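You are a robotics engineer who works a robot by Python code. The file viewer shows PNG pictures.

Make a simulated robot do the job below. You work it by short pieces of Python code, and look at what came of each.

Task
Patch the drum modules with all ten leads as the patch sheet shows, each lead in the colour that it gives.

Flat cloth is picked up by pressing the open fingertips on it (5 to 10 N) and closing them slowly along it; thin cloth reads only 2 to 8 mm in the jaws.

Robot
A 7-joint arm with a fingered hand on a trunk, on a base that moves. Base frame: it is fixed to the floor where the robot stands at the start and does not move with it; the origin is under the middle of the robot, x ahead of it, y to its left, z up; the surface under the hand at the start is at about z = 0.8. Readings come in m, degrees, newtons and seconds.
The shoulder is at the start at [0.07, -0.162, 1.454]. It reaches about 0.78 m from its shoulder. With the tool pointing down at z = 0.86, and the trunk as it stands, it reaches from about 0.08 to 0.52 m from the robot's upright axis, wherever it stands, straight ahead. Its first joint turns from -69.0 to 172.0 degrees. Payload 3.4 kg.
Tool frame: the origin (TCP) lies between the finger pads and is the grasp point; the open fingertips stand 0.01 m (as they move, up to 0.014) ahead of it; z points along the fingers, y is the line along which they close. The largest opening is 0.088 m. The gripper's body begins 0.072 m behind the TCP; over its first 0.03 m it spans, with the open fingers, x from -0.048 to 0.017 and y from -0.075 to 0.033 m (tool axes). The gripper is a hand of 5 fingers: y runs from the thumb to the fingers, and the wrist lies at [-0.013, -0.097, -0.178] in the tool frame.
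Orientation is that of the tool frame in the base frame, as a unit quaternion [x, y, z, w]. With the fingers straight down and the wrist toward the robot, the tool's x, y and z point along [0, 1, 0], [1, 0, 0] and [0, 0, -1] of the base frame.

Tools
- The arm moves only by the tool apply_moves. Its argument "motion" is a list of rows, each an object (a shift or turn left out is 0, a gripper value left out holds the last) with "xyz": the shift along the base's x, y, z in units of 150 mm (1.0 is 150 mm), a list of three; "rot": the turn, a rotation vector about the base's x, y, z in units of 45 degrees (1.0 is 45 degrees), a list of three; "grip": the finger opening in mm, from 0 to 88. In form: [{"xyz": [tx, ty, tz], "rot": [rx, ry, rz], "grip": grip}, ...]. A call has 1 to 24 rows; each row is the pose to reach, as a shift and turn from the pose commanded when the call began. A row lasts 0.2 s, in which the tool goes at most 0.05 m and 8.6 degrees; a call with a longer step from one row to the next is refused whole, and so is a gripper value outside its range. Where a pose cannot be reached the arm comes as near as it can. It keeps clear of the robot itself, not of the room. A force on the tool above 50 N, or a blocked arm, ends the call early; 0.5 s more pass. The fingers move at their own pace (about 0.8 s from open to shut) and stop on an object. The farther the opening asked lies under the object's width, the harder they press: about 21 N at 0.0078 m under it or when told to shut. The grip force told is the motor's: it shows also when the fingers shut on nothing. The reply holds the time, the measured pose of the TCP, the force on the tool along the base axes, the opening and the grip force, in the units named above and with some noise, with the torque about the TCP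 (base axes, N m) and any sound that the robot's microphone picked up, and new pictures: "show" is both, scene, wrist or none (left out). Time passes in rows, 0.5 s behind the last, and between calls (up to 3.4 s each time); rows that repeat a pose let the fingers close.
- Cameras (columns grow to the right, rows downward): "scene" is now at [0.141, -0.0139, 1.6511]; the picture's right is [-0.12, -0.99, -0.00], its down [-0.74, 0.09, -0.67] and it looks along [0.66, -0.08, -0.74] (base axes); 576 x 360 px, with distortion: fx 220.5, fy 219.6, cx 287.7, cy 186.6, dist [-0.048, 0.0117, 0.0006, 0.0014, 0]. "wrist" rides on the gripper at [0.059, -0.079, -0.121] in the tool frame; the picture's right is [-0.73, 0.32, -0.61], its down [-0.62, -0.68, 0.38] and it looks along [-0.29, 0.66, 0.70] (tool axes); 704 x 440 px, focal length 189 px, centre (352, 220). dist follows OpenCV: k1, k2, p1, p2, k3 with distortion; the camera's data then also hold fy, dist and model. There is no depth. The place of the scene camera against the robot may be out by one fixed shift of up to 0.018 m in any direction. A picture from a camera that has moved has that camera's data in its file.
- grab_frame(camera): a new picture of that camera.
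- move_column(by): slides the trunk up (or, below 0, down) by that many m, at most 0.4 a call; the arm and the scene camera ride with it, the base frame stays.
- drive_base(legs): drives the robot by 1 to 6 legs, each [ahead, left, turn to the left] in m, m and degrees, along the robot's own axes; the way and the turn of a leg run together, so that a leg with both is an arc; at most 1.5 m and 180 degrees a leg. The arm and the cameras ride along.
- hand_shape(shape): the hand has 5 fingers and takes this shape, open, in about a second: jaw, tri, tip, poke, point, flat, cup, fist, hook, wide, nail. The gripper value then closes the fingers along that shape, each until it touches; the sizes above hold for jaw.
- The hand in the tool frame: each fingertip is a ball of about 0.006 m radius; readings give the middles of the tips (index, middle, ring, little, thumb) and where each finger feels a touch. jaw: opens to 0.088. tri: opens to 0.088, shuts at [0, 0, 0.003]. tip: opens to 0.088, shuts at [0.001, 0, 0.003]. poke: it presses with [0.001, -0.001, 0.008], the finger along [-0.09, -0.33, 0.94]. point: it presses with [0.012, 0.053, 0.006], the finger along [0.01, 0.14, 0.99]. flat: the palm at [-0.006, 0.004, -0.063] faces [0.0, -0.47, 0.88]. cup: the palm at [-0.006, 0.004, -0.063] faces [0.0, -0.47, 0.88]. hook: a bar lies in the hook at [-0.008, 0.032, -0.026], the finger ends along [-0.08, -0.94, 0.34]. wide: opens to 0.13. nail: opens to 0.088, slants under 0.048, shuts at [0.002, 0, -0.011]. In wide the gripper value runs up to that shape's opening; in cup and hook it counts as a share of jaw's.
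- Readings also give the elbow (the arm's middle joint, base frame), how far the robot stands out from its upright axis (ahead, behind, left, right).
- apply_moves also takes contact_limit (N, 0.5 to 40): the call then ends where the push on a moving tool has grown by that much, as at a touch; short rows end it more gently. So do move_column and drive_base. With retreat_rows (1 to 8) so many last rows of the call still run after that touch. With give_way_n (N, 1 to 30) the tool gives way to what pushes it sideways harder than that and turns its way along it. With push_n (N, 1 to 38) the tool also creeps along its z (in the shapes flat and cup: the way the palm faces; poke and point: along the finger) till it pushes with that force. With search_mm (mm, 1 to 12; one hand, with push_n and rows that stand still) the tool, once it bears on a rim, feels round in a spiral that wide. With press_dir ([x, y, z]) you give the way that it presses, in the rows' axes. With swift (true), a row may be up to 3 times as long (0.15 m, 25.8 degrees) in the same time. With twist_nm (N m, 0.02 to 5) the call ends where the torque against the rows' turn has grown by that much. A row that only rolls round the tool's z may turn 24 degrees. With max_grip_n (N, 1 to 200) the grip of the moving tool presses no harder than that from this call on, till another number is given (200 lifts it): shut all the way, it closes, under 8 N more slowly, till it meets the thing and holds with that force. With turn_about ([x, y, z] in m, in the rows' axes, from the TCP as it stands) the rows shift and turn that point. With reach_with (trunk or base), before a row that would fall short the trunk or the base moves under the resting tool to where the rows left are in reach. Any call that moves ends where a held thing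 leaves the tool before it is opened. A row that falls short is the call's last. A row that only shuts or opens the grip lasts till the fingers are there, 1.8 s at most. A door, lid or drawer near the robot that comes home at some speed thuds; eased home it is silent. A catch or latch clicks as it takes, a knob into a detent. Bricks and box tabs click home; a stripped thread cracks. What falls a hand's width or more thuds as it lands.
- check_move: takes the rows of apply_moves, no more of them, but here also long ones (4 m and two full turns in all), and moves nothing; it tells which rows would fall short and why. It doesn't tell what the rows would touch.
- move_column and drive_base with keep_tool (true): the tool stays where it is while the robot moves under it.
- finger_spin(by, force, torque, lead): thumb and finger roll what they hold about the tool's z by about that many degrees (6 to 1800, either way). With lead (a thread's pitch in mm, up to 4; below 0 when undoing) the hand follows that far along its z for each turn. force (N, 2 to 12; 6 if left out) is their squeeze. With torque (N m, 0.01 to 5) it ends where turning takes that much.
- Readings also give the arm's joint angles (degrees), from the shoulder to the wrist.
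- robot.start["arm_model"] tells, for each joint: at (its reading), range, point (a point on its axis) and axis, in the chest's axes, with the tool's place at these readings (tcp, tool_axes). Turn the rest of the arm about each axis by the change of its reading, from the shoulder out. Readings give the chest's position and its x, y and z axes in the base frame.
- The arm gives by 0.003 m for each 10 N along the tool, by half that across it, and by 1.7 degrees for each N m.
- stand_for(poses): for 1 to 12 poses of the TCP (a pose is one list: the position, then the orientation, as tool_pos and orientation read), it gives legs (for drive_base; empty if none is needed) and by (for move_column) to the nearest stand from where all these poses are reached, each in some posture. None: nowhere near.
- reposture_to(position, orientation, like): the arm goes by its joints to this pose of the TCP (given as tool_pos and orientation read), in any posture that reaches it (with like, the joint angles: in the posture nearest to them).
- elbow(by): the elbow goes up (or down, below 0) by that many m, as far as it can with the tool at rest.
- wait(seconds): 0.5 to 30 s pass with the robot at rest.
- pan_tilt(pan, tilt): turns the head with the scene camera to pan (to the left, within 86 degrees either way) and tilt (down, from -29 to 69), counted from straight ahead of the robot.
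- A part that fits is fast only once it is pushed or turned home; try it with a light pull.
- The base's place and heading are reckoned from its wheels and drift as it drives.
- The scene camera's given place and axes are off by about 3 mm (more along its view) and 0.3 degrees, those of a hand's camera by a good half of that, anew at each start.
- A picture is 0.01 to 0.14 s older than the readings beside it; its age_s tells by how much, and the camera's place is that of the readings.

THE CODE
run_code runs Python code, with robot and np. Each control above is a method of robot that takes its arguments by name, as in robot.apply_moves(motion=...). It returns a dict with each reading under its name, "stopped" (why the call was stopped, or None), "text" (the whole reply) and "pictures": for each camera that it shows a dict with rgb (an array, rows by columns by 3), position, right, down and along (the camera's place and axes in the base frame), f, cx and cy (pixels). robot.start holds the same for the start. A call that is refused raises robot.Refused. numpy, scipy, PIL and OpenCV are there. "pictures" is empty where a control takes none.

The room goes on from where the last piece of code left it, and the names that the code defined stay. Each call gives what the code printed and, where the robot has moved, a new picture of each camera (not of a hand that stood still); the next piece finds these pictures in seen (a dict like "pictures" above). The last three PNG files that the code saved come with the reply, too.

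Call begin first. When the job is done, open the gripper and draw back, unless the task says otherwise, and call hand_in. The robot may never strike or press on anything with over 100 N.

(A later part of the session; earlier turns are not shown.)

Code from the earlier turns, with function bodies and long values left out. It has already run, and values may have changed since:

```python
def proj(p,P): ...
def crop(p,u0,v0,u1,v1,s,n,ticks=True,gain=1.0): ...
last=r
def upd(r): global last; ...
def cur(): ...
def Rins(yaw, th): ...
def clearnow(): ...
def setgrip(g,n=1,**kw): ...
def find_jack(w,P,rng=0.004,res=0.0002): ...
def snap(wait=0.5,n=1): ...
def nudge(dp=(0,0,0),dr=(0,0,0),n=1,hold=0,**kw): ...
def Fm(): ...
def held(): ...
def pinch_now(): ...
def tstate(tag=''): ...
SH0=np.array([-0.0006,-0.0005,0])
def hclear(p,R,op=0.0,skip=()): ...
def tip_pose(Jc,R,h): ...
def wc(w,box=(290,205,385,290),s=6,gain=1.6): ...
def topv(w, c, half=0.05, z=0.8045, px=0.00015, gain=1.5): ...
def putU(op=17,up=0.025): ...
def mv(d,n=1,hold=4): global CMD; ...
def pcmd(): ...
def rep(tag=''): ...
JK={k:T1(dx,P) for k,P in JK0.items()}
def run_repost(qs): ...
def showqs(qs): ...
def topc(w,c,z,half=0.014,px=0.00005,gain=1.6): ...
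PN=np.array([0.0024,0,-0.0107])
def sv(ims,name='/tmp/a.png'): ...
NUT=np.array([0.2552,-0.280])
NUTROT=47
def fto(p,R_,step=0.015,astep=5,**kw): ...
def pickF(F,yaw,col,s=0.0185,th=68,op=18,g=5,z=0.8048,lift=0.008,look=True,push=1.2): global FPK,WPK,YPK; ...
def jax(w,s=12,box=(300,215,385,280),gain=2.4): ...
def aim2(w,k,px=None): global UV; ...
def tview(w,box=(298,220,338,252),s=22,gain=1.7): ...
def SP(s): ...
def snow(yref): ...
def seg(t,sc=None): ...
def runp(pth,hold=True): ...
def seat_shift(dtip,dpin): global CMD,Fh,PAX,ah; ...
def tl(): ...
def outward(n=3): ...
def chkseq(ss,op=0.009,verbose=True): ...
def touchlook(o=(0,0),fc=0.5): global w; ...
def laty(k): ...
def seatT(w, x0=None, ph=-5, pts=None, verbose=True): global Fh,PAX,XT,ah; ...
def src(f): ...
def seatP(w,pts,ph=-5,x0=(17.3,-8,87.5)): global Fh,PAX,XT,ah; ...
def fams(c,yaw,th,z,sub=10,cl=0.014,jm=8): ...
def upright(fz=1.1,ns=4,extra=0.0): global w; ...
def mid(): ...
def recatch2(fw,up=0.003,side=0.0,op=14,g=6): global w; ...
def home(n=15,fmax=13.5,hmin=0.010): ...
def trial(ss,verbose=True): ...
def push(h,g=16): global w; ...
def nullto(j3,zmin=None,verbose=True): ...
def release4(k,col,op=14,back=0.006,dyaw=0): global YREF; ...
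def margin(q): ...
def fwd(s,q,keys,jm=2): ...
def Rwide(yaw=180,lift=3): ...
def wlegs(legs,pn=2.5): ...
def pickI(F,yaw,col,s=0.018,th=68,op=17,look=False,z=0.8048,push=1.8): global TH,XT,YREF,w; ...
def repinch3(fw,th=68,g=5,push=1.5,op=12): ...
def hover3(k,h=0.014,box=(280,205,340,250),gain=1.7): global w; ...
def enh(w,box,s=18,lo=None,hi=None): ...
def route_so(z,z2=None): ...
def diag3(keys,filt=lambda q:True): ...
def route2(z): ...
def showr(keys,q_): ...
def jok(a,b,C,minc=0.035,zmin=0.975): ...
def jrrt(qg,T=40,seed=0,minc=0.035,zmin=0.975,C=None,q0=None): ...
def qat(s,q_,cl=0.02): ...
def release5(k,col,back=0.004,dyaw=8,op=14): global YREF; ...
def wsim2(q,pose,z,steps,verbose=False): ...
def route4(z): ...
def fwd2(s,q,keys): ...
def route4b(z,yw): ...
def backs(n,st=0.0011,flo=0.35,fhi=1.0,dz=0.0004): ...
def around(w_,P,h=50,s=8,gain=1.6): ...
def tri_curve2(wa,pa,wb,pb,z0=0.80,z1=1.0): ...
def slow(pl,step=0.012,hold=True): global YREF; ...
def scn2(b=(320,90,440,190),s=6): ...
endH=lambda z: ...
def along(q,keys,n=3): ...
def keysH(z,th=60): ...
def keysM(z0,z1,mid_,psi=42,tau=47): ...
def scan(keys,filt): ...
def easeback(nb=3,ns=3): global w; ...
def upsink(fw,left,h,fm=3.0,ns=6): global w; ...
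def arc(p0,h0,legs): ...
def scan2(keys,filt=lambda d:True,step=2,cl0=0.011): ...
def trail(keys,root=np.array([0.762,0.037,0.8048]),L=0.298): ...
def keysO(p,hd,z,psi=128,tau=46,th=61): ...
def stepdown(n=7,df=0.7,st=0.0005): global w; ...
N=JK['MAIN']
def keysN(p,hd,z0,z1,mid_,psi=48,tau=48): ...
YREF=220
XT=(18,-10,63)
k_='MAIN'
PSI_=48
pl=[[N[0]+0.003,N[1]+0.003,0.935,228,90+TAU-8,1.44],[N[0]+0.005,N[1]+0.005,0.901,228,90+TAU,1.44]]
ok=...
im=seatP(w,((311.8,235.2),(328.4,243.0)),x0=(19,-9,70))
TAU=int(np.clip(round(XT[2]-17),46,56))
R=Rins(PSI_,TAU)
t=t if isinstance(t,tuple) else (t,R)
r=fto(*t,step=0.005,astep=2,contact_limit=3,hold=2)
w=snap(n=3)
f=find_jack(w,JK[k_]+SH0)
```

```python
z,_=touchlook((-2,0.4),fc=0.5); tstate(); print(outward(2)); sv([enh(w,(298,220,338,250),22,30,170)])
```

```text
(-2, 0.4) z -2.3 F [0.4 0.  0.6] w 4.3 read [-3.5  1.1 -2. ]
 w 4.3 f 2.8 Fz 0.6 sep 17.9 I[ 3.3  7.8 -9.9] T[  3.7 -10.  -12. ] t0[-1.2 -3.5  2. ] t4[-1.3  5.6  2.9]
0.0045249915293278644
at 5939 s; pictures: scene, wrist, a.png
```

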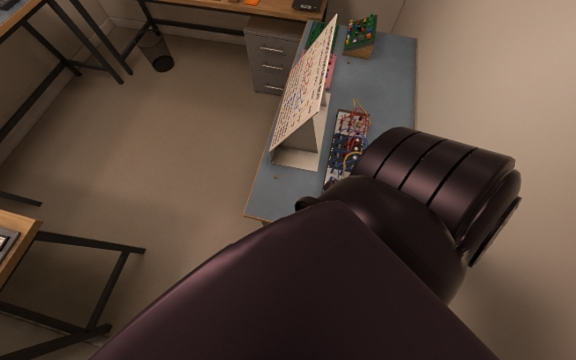

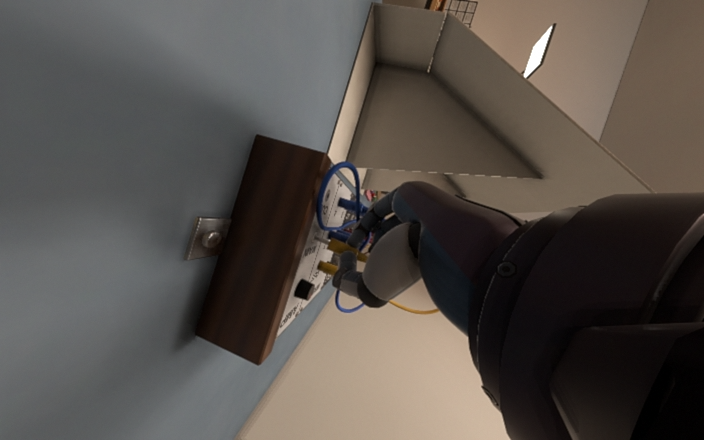

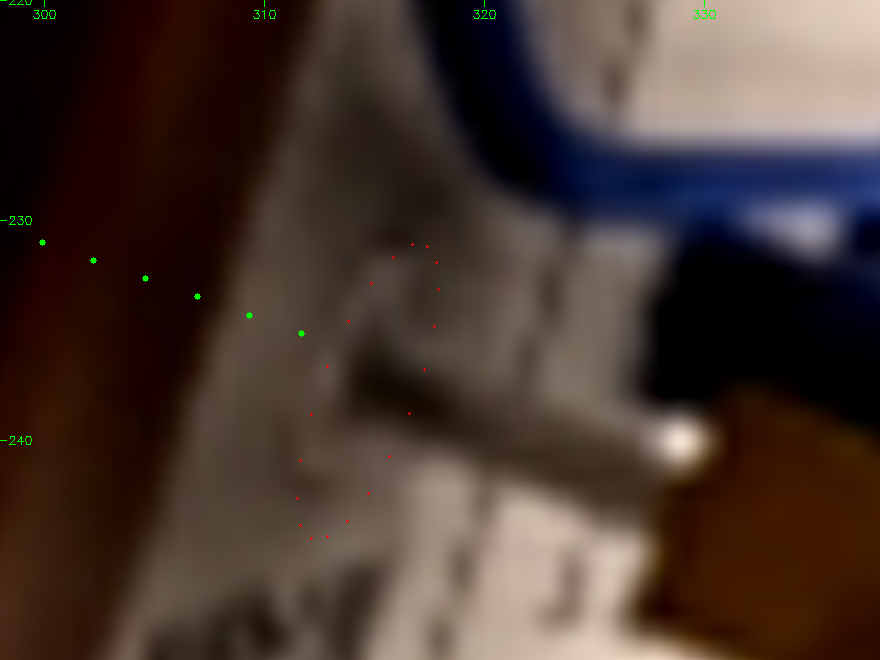

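```python
seat_shift(0.002,0.0); ok=upright(fz=0.9,ns=3); print(ok); tstate()
```

```text
tip moved [ 1.9 -0.  -0.6] axis [-0.26  0.1  -0.96]
  pinch [ 8.3 -2.9 28.6]
  str pinch cmd 7.0 -2.4 h 28.1 read 6.5 -2.5 29.4 | F -0.1 0.1 1.0 w 4.6 g 3 
  str pinch cmd 5.7 -2.0 h 28.1 read 5.0 -0.2 30.6 | F 0.2 -0.2 0.9 w 4.6 g 3 
  str pinch cmd 4.4 -1.5 h 28.1 read 4.7 -0.3 29.9 | F 0.1 -0.1 0.5 w 4.6 g 3 
  str pinch cmd 3.0 -1.1 h 28.1 read 2.5 0.1 29.4 | F 0.3 -0.2 0.6 w 4.6 g 3 
  str pinch cmd 1.7 -0.6 h 28.1 read 1.6 1.3 29.4 | F 0.1 0.5 0.5 w 4.6 g 3 
  str pinch cmd 0.4 -0.1 h 28.1 read -0.1 -0.0 29.8 | F 0.6 0.2 0.6 w 4.6 g 3 
  str pinch cmd -0.0 0.1 h 28.1 read 0.0 -0.0 29.8 | F 0.4 -0.1 0.8 w 4.6 g 3 
  sink pinch cmd -0.0 0.1 h 27.2 read -0.2 0.7 28.9 | F 0.7 0.3 0.8 w 4.6 g 2 
  sink pinch cmd 0.1 0.2 h 26.3 read -0.2 0.7 28.8 | F 0.1 0.1 1.6 w 4.6 g 3 
  sink pinch cmd 0.1 0.2 h 25.4 read -0.9 1.4 27.0 | F 0.3 0.4 1.2 w 5.0 g 3 
  outward 0.006911135122996095 mid [-4.5  1.2 28.5]
True
 w 5.1 f 3.9 Fz -0.4 sep 17.1 I[ 3.3  7.8 -9.9] T[  2.6  -9.2 -11.6] t0[-1.9 -4.4  3. ] t4[-2.9  4.4  3.2]
at 5949 s; pictures: scene, wrist, a.png
```

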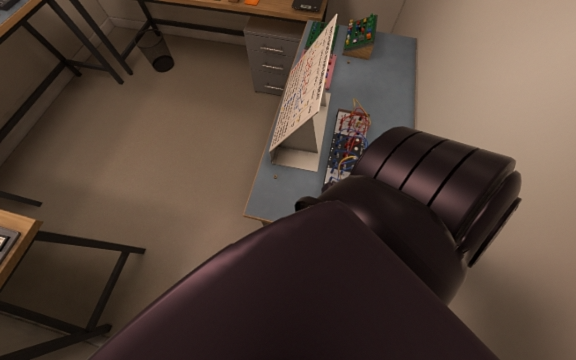

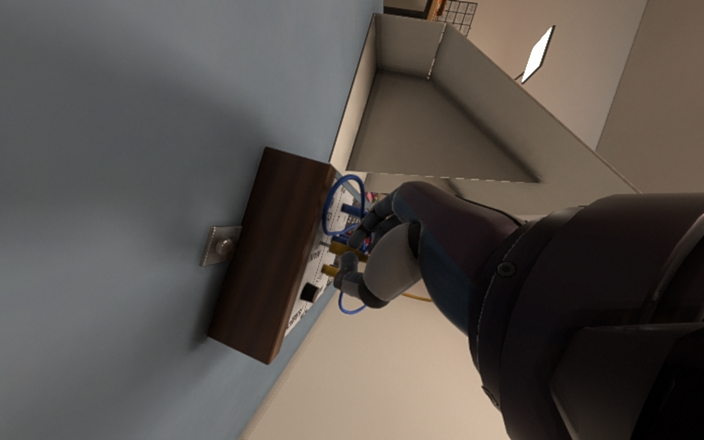

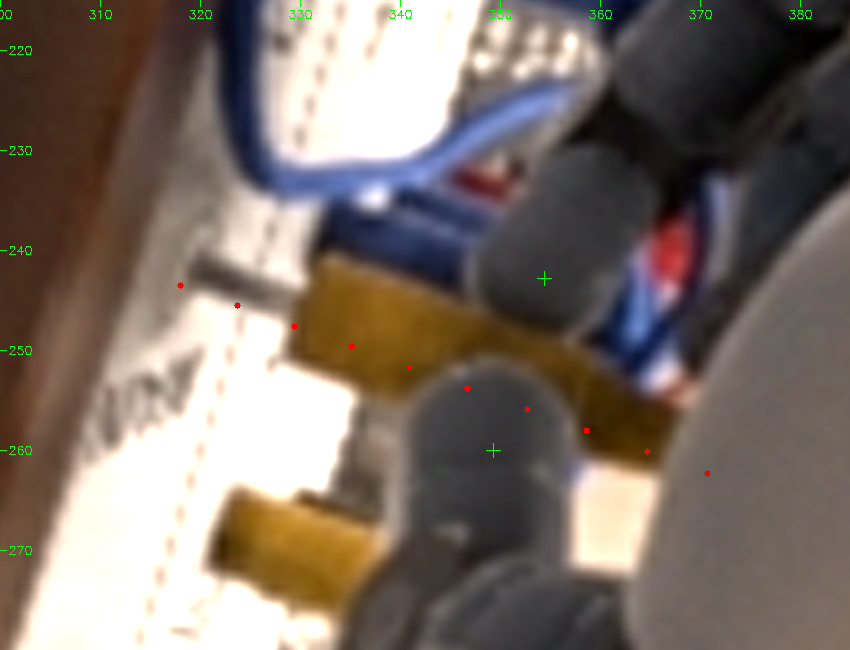

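```python
for i in range(3):
    mv(np.r_[laty(0.0004)[:2],-0.0007],hold=3); rep('sink')
    if Fm()[2]>1.6 or last['grip_width']<0.0035: break
print(outward(1),np.round(mid()*1000,1))
o_,m_=recatch2(0.0058,up=0.0015)
```

```text
sink pinch cmd 0.1 0.2 h 24.7 read -1.3 2.1 26.7 | F 0.3 0.3 2.0 w 5.1 g 4 
0.007684733888859522 [-5.3  1.5 28.2]
  shut w 6.4 f 6.0 Fz 0.0 sep 17.1 I[  3.    6.2 -10.6] T[  1.6 -10.8 -12.2] t0[ 0.  -2.4 -0.7] t4[0.  4.9 0.8]
  room (0.019, 'M4') outward 0.7 mid(fw,left,h) [ 1.7 -0.8 30.1] F [-0.   0.4 -0.2]
at 5956 s; pictures: scene, wrist, a.png
```

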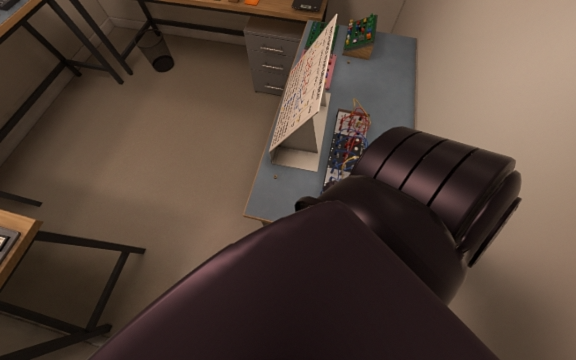

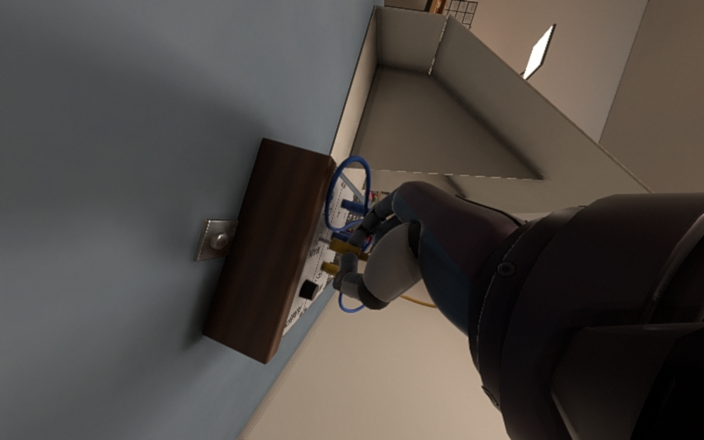

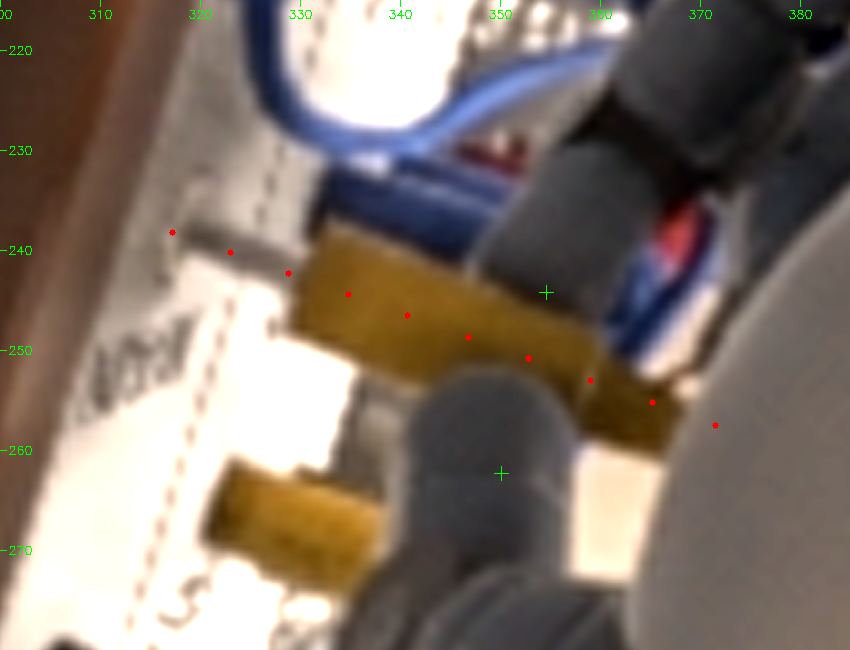

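```python
o_,m_=upsink(0.0018,-0.0006,m_[2])
if abs(o_)<0.003 and np.hypot(m_[0],m_[1])<0.003:
    mv([0,0,0.001],hold=1); ok=push(pcmd()[2])
    if not ok and held() and last['grip_width']>0.002 and Fm()[2]>12:
        ok=home(n=6,fmax=18,hmin=0.011); tstate(); print(ok); w=snap(n=2); sv([jax(w,s=10,gain=1.8)])
```

```text
str pinch cmd 0.4 -0.5 h 29.6 read 1.2 0.0 29.0 | F 0.1 0.4 1.1 w 6.4 g 6 
  str pinch cmd 0.0 0.0 h 29.6 read 1.2 0.0 29.0 | F 0.2 0.2 1.1 w 6.4 g 6 
  sink pinch cmd 0.0 0.0 h 28.7 read 0.0 1.0 29.3 | F 0.7 0.2 1.6 w 6.4 g 6 
  sink pinch cmd 0.1 0.2 h 27.8 read 0.0 0.8 29.2 | F 0.7 0.1 2.7 w 6.4 g 6 
  sink pinch cmd 0.1 0.2 h 26.9 read 0.2 1.7 29.3 | F 0.4 0.2 2.7 w 6.4 g 6 
  sink pinch cmd 0.1 0.2 h 26.0 read 0.0 0.8 26.7 | F 0.4 0.0 2.4 w 6.4 g 6 
  sink pinch cmd 0.1 0.2 h 25.1 read 1.0 0.8 25.3 | F 0.5 0.3 2.1 w 6.4 g 6 
  sink pinch cmd 0.1 0.2 h 24.2 read 1.0 0.8 24.8 | F 0.6 -0.0 3.2 w 6.4 g 7 
 w 6.4 f 6.7 Fz 3.2 sep 16.4 I[  3.    6.2 -10.6] T[  1.6 -10.  -12.9] t0[ 0.1 -1.8 -0.9] t4[-0.6  3.6  0.9]
0.0008341047480427567 [-0.2  1.1 25.1]
 w 4.8 f 16.0 Fz 2.2 sep 15.9 I[  3.    6.2 -10.6] T[  2.7  -9.6 -12.2] t0[ 0.  -2.2  1.5] t4[-0.5  3.2  1.8]
   pinch cmd -0.0 0.1 h 23.7 read -0.5 1.9 25.0 | F 0.2 0.5 4.3 w 4.8 g 16 
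   pinch cmd -0.1 -0.1 h 22.2 read -0.6 1.4 24.3 | F 0.2 0.7 5.7 w 4.8 g 17 
   pinch cmd 0.1 0.2 h 21.2 read -0.5 2.2 23.0 | F 0.1 -1.1 8.0 w 4.8 g 16 
   pinch cmd -0.1 -0.1 h 20.2 read -0.0 2.0 22.6 | F 0.8 -0.5 8.4 w 4.8 g 16 
   pinch cmd 0.1 -0.3 h 19.2 read 0.3 1.6 22.1 | F -0.0 -0.1 9.6 w 4.9 g 16 
   pinch cmd 0.1 -0.3 h 18.2 read 0.2 1.8 21.2 | F -0.5 0.1 10.0 w 5.3 g 16 
   pinch cmd 0.0 -0.3 h 17.2 read -0.3 1.3 20.7 | F -0.3 0.4 12.0 w 5.4 g 16 
   pinch cmd 0.0 -0.3 h 16.2 read -0.8 -0.3 21.0 | F -1.3 -0.2 13.4 w 5.5 g 16 
   pinch cmd -0.3 -0.4 h 15.2 read 0.3 1.6 18.1 | F 0.3 -0.7 8.7 w 5.3 g 16 
   pinch cmd -0.4 -0.4 h 14.2 read -0.0 1.8 16.8 | F -0.4 0.0 8.6 w 5.3 g 16 ['heard: snap']
 w 5.3 f 16.3 Fz 8.6 sep 15.7 I[  3.    6.2 -10.6] T[ -0.2  -9.  -13.1] t0[-0.2 -2.   1.6] t4[0.7 2.6 1.7]
True
at 5975 s; pictures: scene, wrist, a.png
```

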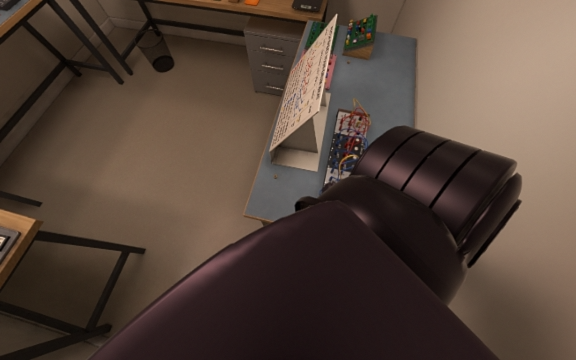

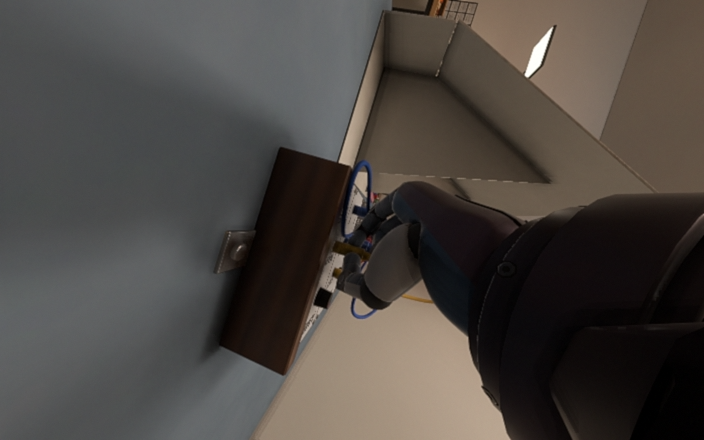

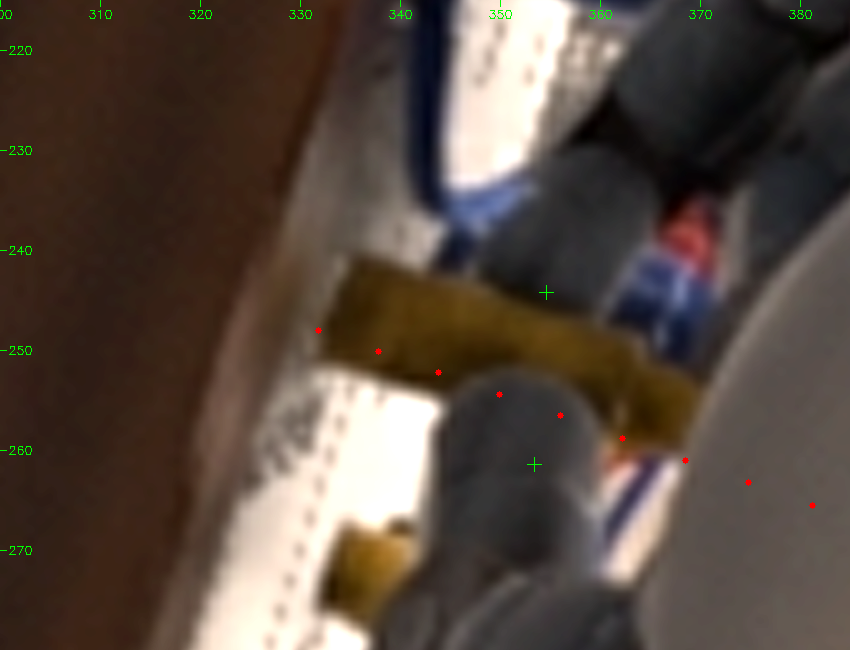

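```python
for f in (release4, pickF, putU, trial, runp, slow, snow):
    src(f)
print(snow(YREF), NUT, NUTROT, PN)
```

```text
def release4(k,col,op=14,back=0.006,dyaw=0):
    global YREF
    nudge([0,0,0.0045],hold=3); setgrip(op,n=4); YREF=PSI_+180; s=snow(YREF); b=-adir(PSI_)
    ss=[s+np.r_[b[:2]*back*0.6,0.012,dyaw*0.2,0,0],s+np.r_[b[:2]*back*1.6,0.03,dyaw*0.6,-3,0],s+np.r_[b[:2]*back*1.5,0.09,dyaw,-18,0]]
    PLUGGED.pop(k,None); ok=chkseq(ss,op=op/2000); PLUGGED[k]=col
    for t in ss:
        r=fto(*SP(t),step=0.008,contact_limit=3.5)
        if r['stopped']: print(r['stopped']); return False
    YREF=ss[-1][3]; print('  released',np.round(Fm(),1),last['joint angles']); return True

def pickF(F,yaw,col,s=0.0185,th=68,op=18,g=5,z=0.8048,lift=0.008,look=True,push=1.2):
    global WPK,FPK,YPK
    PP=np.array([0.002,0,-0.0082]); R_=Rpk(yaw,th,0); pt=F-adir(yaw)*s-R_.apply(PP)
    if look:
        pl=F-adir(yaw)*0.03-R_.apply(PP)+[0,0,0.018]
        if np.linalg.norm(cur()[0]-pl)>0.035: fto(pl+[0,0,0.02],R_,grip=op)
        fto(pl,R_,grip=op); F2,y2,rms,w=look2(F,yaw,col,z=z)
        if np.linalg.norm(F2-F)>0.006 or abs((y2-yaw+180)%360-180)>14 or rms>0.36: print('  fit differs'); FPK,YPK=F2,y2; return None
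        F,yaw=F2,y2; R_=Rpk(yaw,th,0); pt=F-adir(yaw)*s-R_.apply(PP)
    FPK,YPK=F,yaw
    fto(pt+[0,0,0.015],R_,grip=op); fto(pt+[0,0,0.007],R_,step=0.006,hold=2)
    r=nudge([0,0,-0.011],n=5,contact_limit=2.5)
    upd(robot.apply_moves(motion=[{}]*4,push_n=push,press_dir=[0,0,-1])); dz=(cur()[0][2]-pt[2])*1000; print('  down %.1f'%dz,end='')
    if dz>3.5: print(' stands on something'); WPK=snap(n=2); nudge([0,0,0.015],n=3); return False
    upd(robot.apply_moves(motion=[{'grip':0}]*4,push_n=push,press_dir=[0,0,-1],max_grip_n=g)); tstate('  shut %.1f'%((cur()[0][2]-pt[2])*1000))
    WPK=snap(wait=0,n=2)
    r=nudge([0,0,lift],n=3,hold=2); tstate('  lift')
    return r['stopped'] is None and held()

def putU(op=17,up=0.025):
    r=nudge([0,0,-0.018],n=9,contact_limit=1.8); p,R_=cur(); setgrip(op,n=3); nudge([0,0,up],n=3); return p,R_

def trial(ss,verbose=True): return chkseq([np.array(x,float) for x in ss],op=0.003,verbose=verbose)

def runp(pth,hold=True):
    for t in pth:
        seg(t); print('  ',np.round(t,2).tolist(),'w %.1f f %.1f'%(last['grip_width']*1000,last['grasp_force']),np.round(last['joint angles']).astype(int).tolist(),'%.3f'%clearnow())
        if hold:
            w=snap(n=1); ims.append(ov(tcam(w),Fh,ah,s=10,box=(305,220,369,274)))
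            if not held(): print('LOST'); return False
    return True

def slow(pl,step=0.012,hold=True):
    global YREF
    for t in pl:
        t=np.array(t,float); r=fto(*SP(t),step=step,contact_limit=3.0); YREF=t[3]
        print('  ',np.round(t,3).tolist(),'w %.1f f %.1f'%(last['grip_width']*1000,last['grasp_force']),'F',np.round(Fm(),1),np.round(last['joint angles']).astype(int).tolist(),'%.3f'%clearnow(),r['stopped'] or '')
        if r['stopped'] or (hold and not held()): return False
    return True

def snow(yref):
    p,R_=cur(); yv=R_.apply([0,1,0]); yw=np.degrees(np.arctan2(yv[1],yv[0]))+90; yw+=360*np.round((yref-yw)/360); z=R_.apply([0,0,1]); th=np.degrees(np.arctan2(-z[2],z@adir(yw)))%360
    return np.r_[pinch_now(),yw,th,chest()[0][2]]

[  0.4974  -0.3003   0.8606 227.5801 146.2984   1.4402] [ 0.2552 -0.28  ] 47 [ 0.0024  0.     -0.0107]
at 5975 s; pictures: none, as the robot has not moved
```

```python
print(release4('MAIN','yellow',dyaw=6)); print(np.round(snow(YREF),3), clearnow(), last['elbow'] if 'elbow' in last else list(last.keys()))
```

```text
[0.497, -0.304, 0.876, 228.7, 146.359, 1.44] m 14 arm 64 hand 15 case [-30, 27, -26, 84, -64, -67, 61]
    [0.493, -0.309, 0.894, 231.1, 143.359, 1.44] m 16 arm 69 hand 25 M4 [-34, 30, -24, 92, -62, -65, 59]
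    [0.494, -0.308, 0.954, 233.5, 128.359, 1.44] m 18 arm 19 hand 34 M4 [-47, 43, -16, 114, -44, -59, 57]
  released [ 0.1 -0.1  0.2] [-45.7, 45.6, -19.6, 114.5, -44.4, -62.0, 60.2]
True
[  0.493  -0.308   0.955 233.391 128.474   1.44 ] 0.022900000000000087 [0.7121, -0.4367, 1.2668]
at 5984 s; pictures: scene, wrist
```

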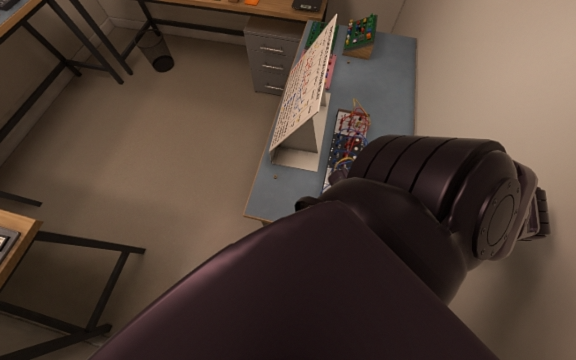

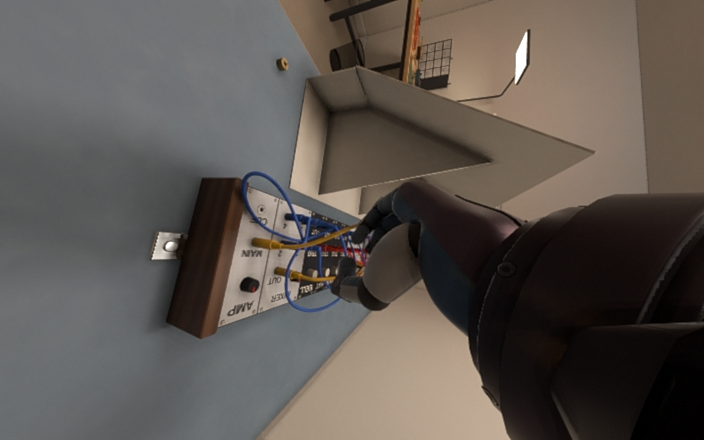

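```python
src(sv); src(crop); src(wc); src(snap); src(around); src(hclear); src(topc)
w=snap(n=3)
from PIL import Image
Image.fromarray(np.asarray(w['rgb'])[160:330,220:460].astype(np.uint8)).resize((1440,1020),Image.BICUBIC).save('z.png')
```

```text
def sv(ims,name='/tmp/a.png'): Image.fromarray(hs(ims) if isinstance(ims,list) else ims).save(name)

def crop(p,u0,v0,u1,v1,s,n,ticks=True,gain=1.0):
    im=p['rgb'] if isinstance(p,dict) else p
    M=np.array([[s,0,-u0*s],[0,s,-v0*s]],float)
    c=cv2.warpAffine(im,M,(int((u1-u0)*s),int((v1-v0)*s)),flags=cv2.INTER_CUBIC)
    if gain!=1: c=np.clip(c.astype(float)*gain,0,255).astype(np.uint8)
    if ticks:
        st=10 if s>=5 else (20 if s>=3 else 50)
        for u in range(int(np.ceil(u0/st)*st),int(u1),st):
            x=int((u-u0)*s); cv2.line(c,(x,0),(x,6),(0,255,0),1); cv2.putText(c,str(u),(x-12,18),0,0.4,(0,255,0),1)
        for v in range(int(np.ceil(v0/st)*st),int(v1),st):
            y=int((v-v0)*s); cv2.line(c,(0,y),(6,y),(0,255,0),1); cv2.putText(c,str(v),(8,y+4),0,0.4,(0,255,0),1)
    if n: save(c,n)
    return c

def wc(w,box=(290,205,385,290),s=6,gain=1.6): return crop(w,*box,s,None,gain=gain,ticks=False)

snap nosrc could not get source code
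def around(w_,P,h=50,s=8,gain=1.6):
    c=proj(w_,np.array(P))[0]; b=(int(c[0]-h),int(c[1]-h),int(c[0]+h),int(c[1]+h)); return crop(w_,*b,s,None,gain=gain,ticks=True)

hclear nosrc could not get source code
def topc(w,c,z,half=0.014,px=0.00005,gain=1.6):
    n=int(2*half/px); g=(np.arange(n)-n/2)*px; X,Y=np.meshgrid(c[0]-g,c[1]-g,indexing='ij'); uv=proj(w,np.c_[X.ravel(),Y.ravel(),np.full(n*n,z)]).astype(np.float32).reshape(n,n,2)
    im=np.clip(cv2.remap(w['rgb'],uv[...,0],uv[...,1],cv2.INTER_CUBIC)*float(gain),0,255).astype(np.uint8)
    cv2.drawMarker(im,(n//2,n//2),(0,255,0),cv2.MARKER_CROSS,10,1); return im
at 5984 s; pictures: scene, wrist, z.png
```

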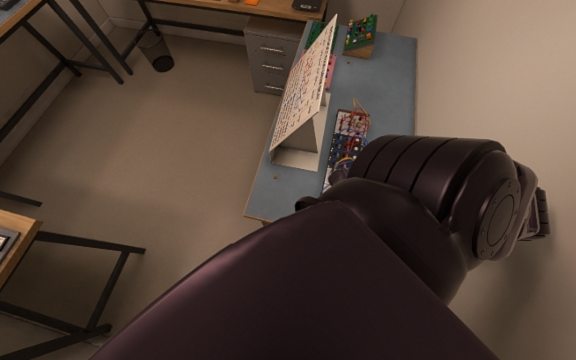

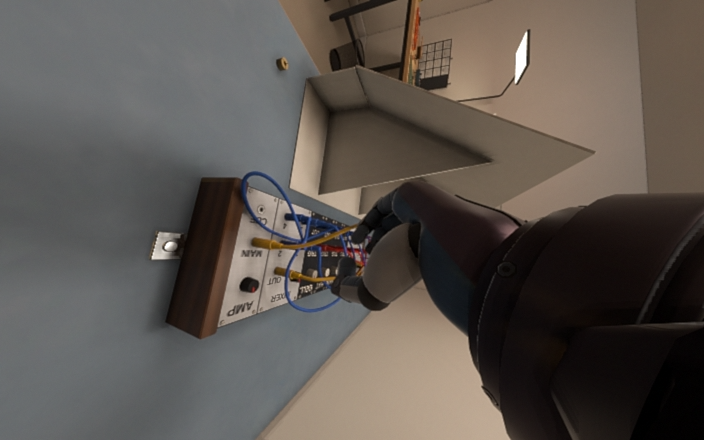

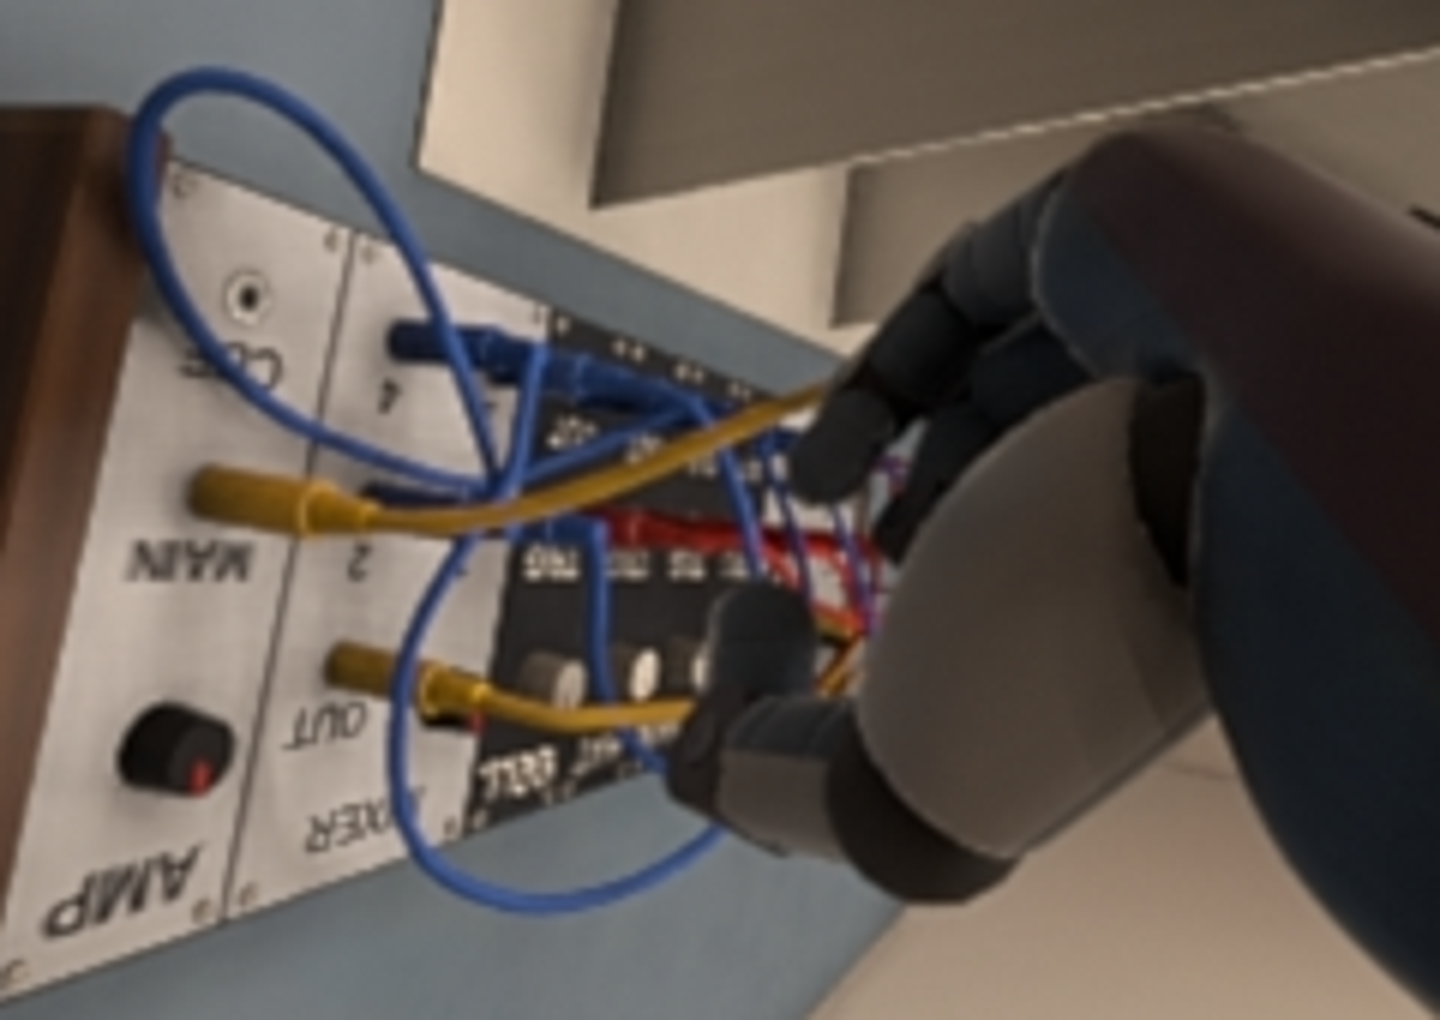

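```python
s=snow(YREF); p,R_=cur(); print(np.round(R_.as_matrix(),2))
ss=[s+np.r_[-0.012,-0.02,0.004,0,0,0], s+np.r_[-0.024,-0.04,0.008,0,0,0]]
print(trial(ss))
ims=[]
for t in ss:
    if not slow([t],hold=False): break
    w=snap(n=2); ims.append(crop(w,240,160,440,330,4,None,gain=1.5,ticks=False))
sv(ims)
```

```text
[[-0.47 -0.8   0.37]
 [-0.63  0.6   0.5 ]
 [-0.62  0.   -0.78]]
    [0.481, -0.328, 0.959, 233.391, 128.474, 1.44] m 17 arm 22 hand 70 MAIN [-45, 43, -21, 117, -46, -64, 57]
    [0.469, -0.348, 0.963, 233.391, 128.474, 1.44] m 15 arm 24 hand 83 MAIN [-45, 39, -22, 119, -48, -66, 53]
True
   [0.481, -0.328, 0.959, 233.391, 128.474, 1.44] w 16.2 f 0.1 F [ 0.2  0.3 -0.7] [-45, 43, -21, 117, -46, -65, 57] 0.024 
   [0.469, -0.348, 0.963, 233.391, 128.474, 1.44] w 16.2 f 0.1 F [-0.3 -0.3 -0.2] [-45, 40, -23, 119, -48, -67, 55] 0.021
at 5988 s; pictures: scene, wrist, a.png
```

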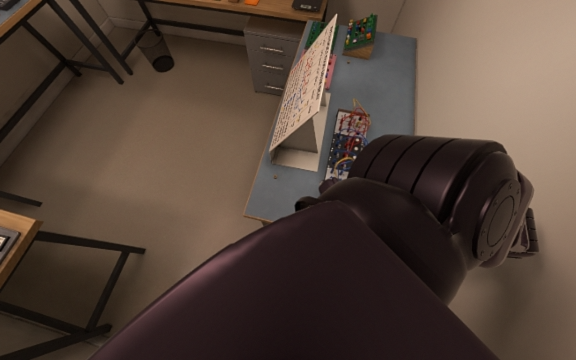

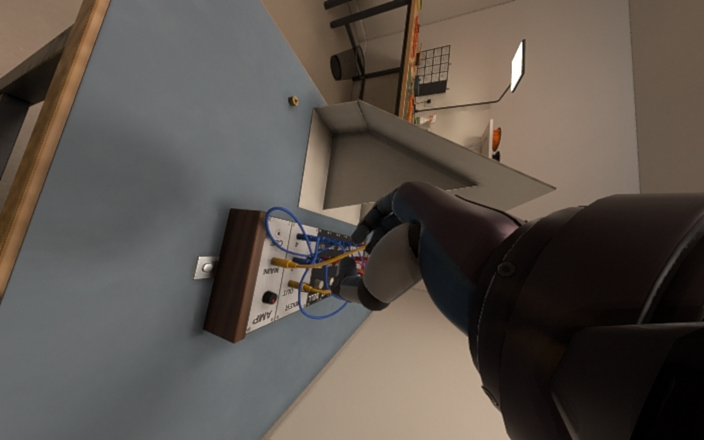

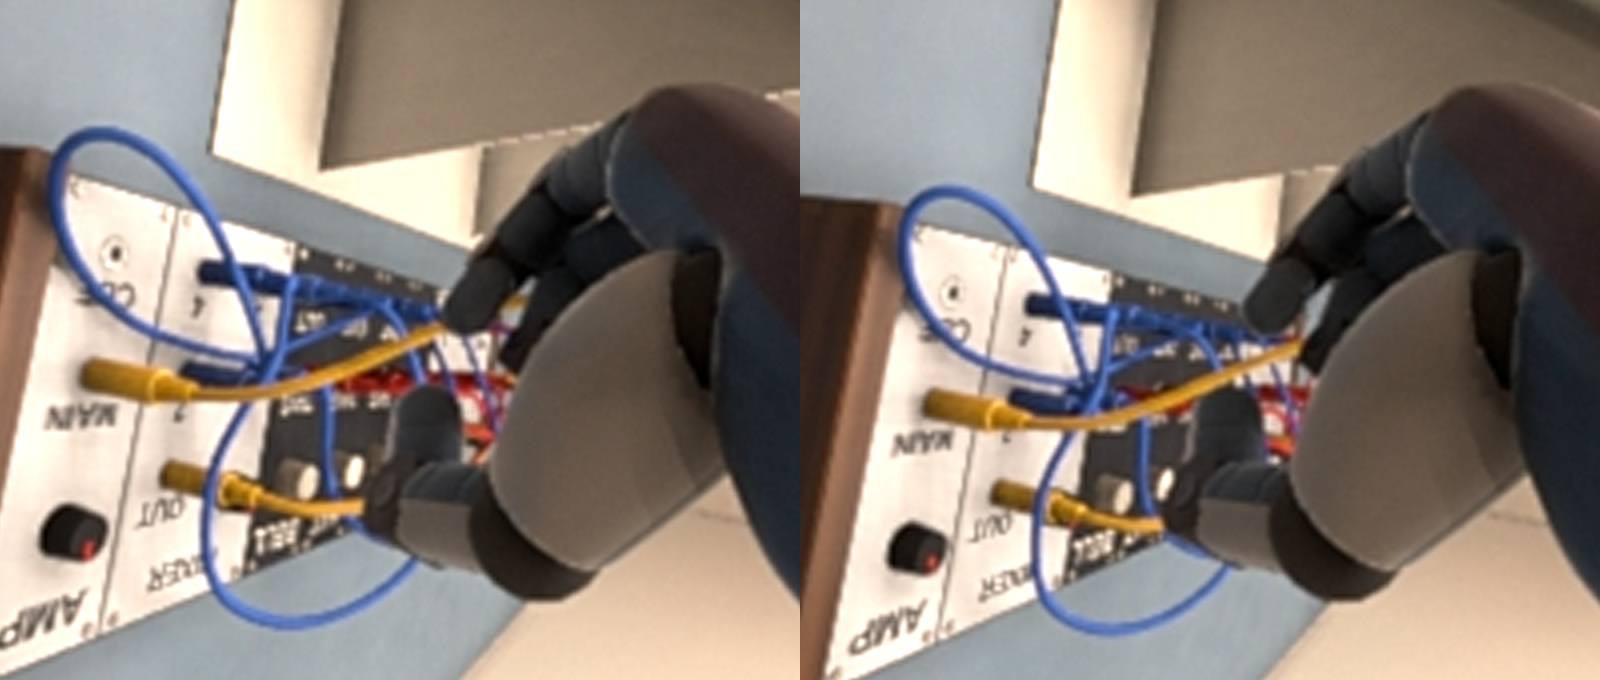

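```python
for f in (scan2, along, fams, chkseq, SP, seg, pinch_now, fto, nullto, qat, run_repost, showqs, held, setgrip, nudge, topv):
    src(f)
print(last['joint angles'], np.round(snow(YREF),3))
```

```text
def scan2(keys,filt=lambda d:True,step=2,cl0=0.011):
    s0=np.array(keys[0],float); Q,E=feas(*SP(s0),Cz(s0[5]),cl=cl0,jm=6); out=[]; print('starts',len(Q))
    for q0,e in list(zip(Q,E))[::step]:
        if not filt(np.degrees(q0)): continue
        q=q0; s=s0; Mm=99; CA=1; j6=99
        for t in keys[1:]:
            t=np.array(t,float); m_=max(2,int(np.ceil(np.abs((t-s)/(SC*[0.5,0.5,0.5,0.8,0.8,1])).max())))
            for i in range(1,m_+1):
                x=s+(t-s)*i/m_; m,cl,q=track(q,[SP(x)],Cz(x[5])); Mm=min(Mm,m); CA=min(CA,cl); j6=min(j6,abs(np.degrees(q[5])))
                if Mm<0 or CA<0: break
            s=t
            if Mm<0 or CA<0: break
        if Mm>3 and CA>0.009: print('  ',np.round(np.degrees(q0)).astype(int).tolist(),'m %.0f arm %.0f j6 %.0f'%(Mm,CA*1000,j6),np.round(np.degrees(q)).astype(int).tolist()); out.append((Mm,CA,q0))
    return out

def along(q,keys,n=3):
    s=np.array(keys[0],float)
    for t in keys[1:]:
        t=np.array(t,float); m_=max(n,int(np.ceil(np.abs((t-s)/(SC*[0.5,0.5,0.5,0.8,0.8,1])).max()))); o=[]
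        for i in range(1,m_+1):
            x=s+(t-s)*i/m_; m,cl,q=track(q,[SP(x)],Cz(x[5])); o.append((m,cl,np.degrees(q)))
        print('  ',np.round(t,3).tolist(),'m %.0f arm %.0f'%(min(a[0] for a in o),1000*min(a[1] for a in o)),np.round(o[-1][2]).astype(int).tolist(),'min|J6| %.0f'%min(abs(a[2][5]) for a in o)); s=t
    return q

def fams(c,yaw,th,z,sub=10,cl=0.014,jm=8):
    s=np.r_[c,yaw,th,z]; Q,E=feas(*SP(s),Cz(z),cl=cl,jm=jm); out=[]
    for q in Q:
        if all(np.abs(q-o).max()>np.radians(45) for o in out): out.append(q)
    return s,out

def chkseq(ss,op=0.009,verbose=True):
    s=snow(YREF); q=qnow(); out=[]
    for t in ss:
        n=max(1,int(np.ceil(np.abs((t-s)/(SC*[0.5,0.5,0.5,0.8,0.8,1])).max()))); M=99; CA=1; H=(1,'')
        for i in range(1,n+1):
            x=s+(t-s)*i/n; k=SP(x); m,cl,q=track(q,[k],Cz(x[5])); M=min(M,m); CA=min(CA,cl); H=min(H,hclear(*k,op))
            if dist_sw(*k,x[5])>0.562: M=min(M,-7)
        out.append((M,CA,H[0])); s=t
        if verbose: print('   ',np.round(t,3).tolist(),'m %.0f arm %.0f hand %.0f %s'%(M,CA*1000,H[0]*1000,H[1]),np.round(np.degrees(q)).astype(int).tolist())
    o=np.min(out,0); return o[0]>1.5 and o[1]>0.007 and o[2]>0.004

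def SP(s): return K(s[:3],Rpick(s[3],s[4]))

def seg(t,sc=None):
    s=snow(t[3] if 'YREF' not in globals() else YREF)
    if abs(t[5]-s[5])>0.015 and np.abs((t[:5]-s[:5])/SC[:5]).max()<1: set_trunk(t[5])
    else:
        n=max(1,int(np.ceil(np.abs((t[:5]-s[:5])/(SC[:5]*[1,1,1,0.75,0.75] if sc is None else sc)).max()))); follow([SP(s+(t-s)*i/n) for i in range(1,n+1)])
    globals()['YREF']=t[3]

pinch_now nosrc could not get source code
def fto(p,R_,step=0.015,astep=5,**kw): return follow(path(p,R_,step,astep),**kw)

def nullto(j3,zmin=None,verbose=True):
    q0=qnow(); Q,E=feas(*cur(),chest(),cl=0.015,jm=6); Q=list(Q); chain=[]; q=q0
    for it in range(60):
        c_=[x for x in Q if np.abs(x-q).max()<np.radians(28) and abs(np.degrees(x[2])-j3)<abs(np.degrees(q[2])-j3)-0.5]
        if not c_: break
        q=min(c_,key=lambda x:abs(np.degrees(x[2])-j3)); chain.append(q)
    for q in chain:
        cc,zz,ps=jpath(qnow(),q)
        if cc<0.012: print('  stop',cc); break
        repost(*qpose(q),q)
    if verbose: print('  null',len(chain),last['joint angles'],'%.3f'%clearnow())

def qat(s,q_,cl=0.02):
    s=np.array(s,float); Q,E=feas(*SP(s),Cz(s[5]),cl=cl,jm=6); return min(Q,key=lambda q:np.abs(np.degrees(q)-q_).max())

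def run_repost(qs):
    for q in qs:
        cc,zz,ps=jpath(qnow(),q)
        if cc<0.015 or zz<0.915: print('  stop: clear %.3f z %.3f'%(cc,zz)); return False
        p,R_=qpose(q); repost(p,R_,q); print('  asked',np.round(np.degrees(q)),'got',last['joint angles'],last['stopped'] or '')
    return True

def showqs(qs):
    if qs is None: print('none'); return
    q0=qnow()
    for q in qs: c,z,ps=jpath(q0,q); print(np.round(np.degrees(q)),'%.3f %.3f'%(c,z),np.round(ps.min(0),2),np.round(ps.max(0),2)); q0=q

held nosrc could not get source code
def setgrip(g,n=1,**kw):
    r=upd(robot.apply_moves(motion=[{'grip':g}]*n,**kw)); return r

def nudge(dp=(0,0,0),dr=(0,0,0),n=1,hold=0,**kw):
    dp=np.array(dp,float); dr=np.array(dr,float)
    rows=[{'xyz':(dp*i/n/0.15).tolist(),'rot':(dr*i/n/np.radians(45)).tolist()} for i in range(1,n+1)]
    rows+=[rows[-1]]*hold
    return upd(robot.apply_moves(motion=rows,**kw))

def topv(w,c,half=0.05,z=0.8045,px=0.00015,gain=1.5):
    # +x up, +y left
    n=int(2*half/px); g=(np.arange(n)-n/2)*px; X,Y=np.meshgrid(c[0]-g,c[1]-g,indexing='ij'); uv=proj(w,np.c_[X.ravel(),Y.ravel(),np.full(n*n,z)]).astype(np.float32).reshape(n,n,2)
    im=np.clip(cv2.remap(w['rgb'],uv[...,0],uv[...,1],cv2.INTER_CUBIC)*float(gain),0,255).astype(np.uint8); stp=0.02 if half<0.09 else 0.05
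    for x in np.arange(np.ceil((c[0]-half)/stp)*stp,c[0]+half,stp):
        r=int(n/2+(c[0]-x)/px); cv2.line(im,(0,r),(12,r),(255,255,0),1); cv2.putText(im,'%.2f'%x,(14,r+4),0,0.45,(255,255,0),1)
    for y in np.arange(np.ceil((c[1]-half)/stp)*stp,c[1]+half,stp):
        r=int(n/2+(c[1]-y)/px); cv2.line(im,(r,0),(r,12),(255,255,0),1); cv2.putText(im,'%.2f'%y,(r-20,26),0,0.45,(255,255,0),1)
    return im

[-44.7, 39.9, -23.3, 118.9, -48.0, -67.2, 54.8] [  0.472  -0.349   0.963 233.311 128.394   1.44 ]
at 5988 s; pictures: none, as the robot has not moved
```

```python
HOME=np.array([0.656,-0.100])
for Y in (120,140,160):
    print('Y',Y)
    ss=[[0.43,-0.39,0.965,215,112,1.44],[0.33,-0.38,0.95,(215+Y)/2,98,1.44],[0.262,-0.33,0.90,Y,90,1.44],[*NUT,0.85,Y,90,1.44],[*NUT,0.806,Y,90,1.44]]
    print(trial(ss))
for Y in (120,140,160):
    for tz in (1.44,1.35,1.5):
        s,o=fams([*HOME,0.806],Y+47,90,tz); print(Y,tz,[np.round(np.degrees(q)).astype(int).tolist() for q in o])
```

```text
Y 120
    [0.43, -0.39, 0.965, 215.0, 112.0, 1.44] m 11 arm 28 hand 97 MAIN [-43, 26, -17, 125, -37, -70, 55]
    [0.33, -0.38, 0.95, 167.5, 98.0, 1.44] m 3 arm -64 hand 120 case [-21, -14, 2, 111, -49, -78, 62]
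    [0.262, -0.33, 0.9, 120.0, 90.0, 1.44] m -50 arm -1000 hand 78 sheet [0, -23, 19, 87, -60, -81, 90]
    [0.255, -0.28, 0.85, 120.0, 90.0, 1.44] m 0 arm -24 hand 33 nut [23, -12, 32, 44, -64, -73, 117]
    [0.255, -0.28, 0.806, 120.0, 90.0, 1.44] m -50 arm -1000 hand -4 nut [29, -7, 32, 22, -66, -67, 129]
False
Y 140
    [0.43, -0.39, 0.965, 215.0, 112.0, 1.44] m 11 arm 28 hand 97 MAIN [-43, 26, -17, 125, -37, -70, 55]
    [0.33, -0.38, 0.95, 177.5, 98.0, 1.44] m 6 arm -62 hand 120 case [-24, -10, -1, 113, -44, -74, 57]
    [0.262, -0.33, 0.9, 140.0, 90.0, 1.44] m 3 arm -60 hand 72 sheet [2, -18, 14, 81, -56, -78, 92]
    [0.255, -0.28, 0.85, 140.0, 90.0, 1.44] m 5 arm -12 hand 33 nut [12, -10, 18, 57, -55, -69, 101]
    [0.255, -0.28, 0.806, 140.0, 90.0, 1.44] m -7 arm 0 hand -4 nut [21, -5, 16, 30, -58, -60, 117]
False
Y 160
    [0.43, -0.39, 0.965, 215.0, 112.0, 1.44] m 11 arm 28 hand 97 MAIN [-43, 26, -17, 125, -37, -70, 55]
    [0.33, -0.38, 0.95, 187.5, 98.0, 1.44] m 8 arm -51 hand 120 case [-26, -4, -4, 115, -39, -71, 53]
    [0.262, -0.33, 0.9, 160.0, 90.0, 1.44] m 10 arm -61 hand 68 sheet [-5, -13, 7, 88, -49, -70, 79]
    [0.255, -0.28, 0.85, 160.0, 90.0, 1.44] m 11 arm 1 hand 27 sheet [4, -6, 8, 66, -47, -61, 87]
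    [0.255, -0.28, 0.806, 160.0, 90.0, 1.44] m 18 arm 17 hand -4 nut [11, -3, 7, 46, -51, -53, 99]
False
120 1.44 []
120 1.35 [[161, 115, 139, 54, -4, -17, 135], [-24, 37, 28, 54, -154, 26, -142], [31, 66, -132, 54, 154, 24, 24], [-24, 37, 28, 54, 26, -26, 38], [-5, 22, 69, 54, 18, -37, -9], [21, 23, 114, 54, 0, -42, -54], [31, 66, -132, 54, -26, -24, -156], [-6, 68, -66, 54, -14, -18, 159], [-26, 59, -21, 54, 7, -17, 110]]
120 1.5 []
140 1.44 []
140 1.35 [[-24, 40, 26, 45, -106, 20, 158], [-5, 27, 73, 45, -139, 41, 133], [25, 63, -136, 45, 123, 32, 45], [2, 67, -86, 45, 106, 20, 33], [-20, 62, -38, 45, 82, 8, 29], [-25, 58, -20, 45, 31, 3, 67], [-26, 56, -14, 45, -23, 2, 117], [-24, 40, 26, 45, 74, -20, -22], [-5, 27, 73, 45, 41, -41, -47], [18, 29, 119, 45, 7, -51, -78], [25, 63, -136, 45, -57, -32, -135], [2, 67, -86, 45, -74, -20, -147], [-20, 62, -38, 45, -98, -8, -151], [-25, 58, -20, 45, -149, -3, -113], [-27, 54, -9, 45, 122, -4, -33]]
140 1.5 []
160 1.44 []
160 1.35 [[-15, 46, 17, 25, -58, 33, 98], [-8, 39, 56, 25, -104, 43, 101], [5, 37, 102, 25, -151, 53, 91], [14, 57, -135, 25, 101, 42, 61], [0, 60, -84, 25, 60, 33, 63], [-13, 56, -34, 25, 8, 28, 78], [-15, 46, 17, 25, 122, -33, -82], [-8, 39, 56, 25, 76, -43, -79], [5, 37, 102, 25, 29, -53, -89], [14, 57, -135, 25, -79, -42, -119], [0, 60, -84, 25, -120, -33, -117]]
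160 1.5 []
at 5988 s; pictures: none, as the robot has not moved
```

```python
def route(Y,tz):
    return [[*NUT,0.806,Y,90,tz],[*NUT,0.84,Y,90,tz],[0.29,-0.35,0.86,Y+5,90,tz],[0.42,-0.39,0.875,Y+25,90,tz],[0.58,-0.39,0.875,Y+40,90,tz],[0.67,-0.35,0.87,Y+47,90,tz],[0.675,-0.20,0.86,Y+47,90,tz],[0.660,-0.10,0.84,Y+47,90,tz],[*HOME,0.806,Y+47,90,tz]]
import time
for tz in (1.35,1.30):
  for Y in (150,160):
    t0=time.time(); print('tz',tz,'Y',Y); o=scan2(route(Y,tz),filt=lambda d:d[5]<0 and d[0]<90,step=2); print('%.0f s'%(time.time()-t0))
```

```text
tz 1.35 Y 150
starts 5
0 s
tz 1.35 Y 160
starts 12
0 s
tz 1.3 Y 150
starts 1
0 s
tz 1.3 Y 160
starts 0
0 s
at 5988 s; pictures: none, as the robot has not moved
```

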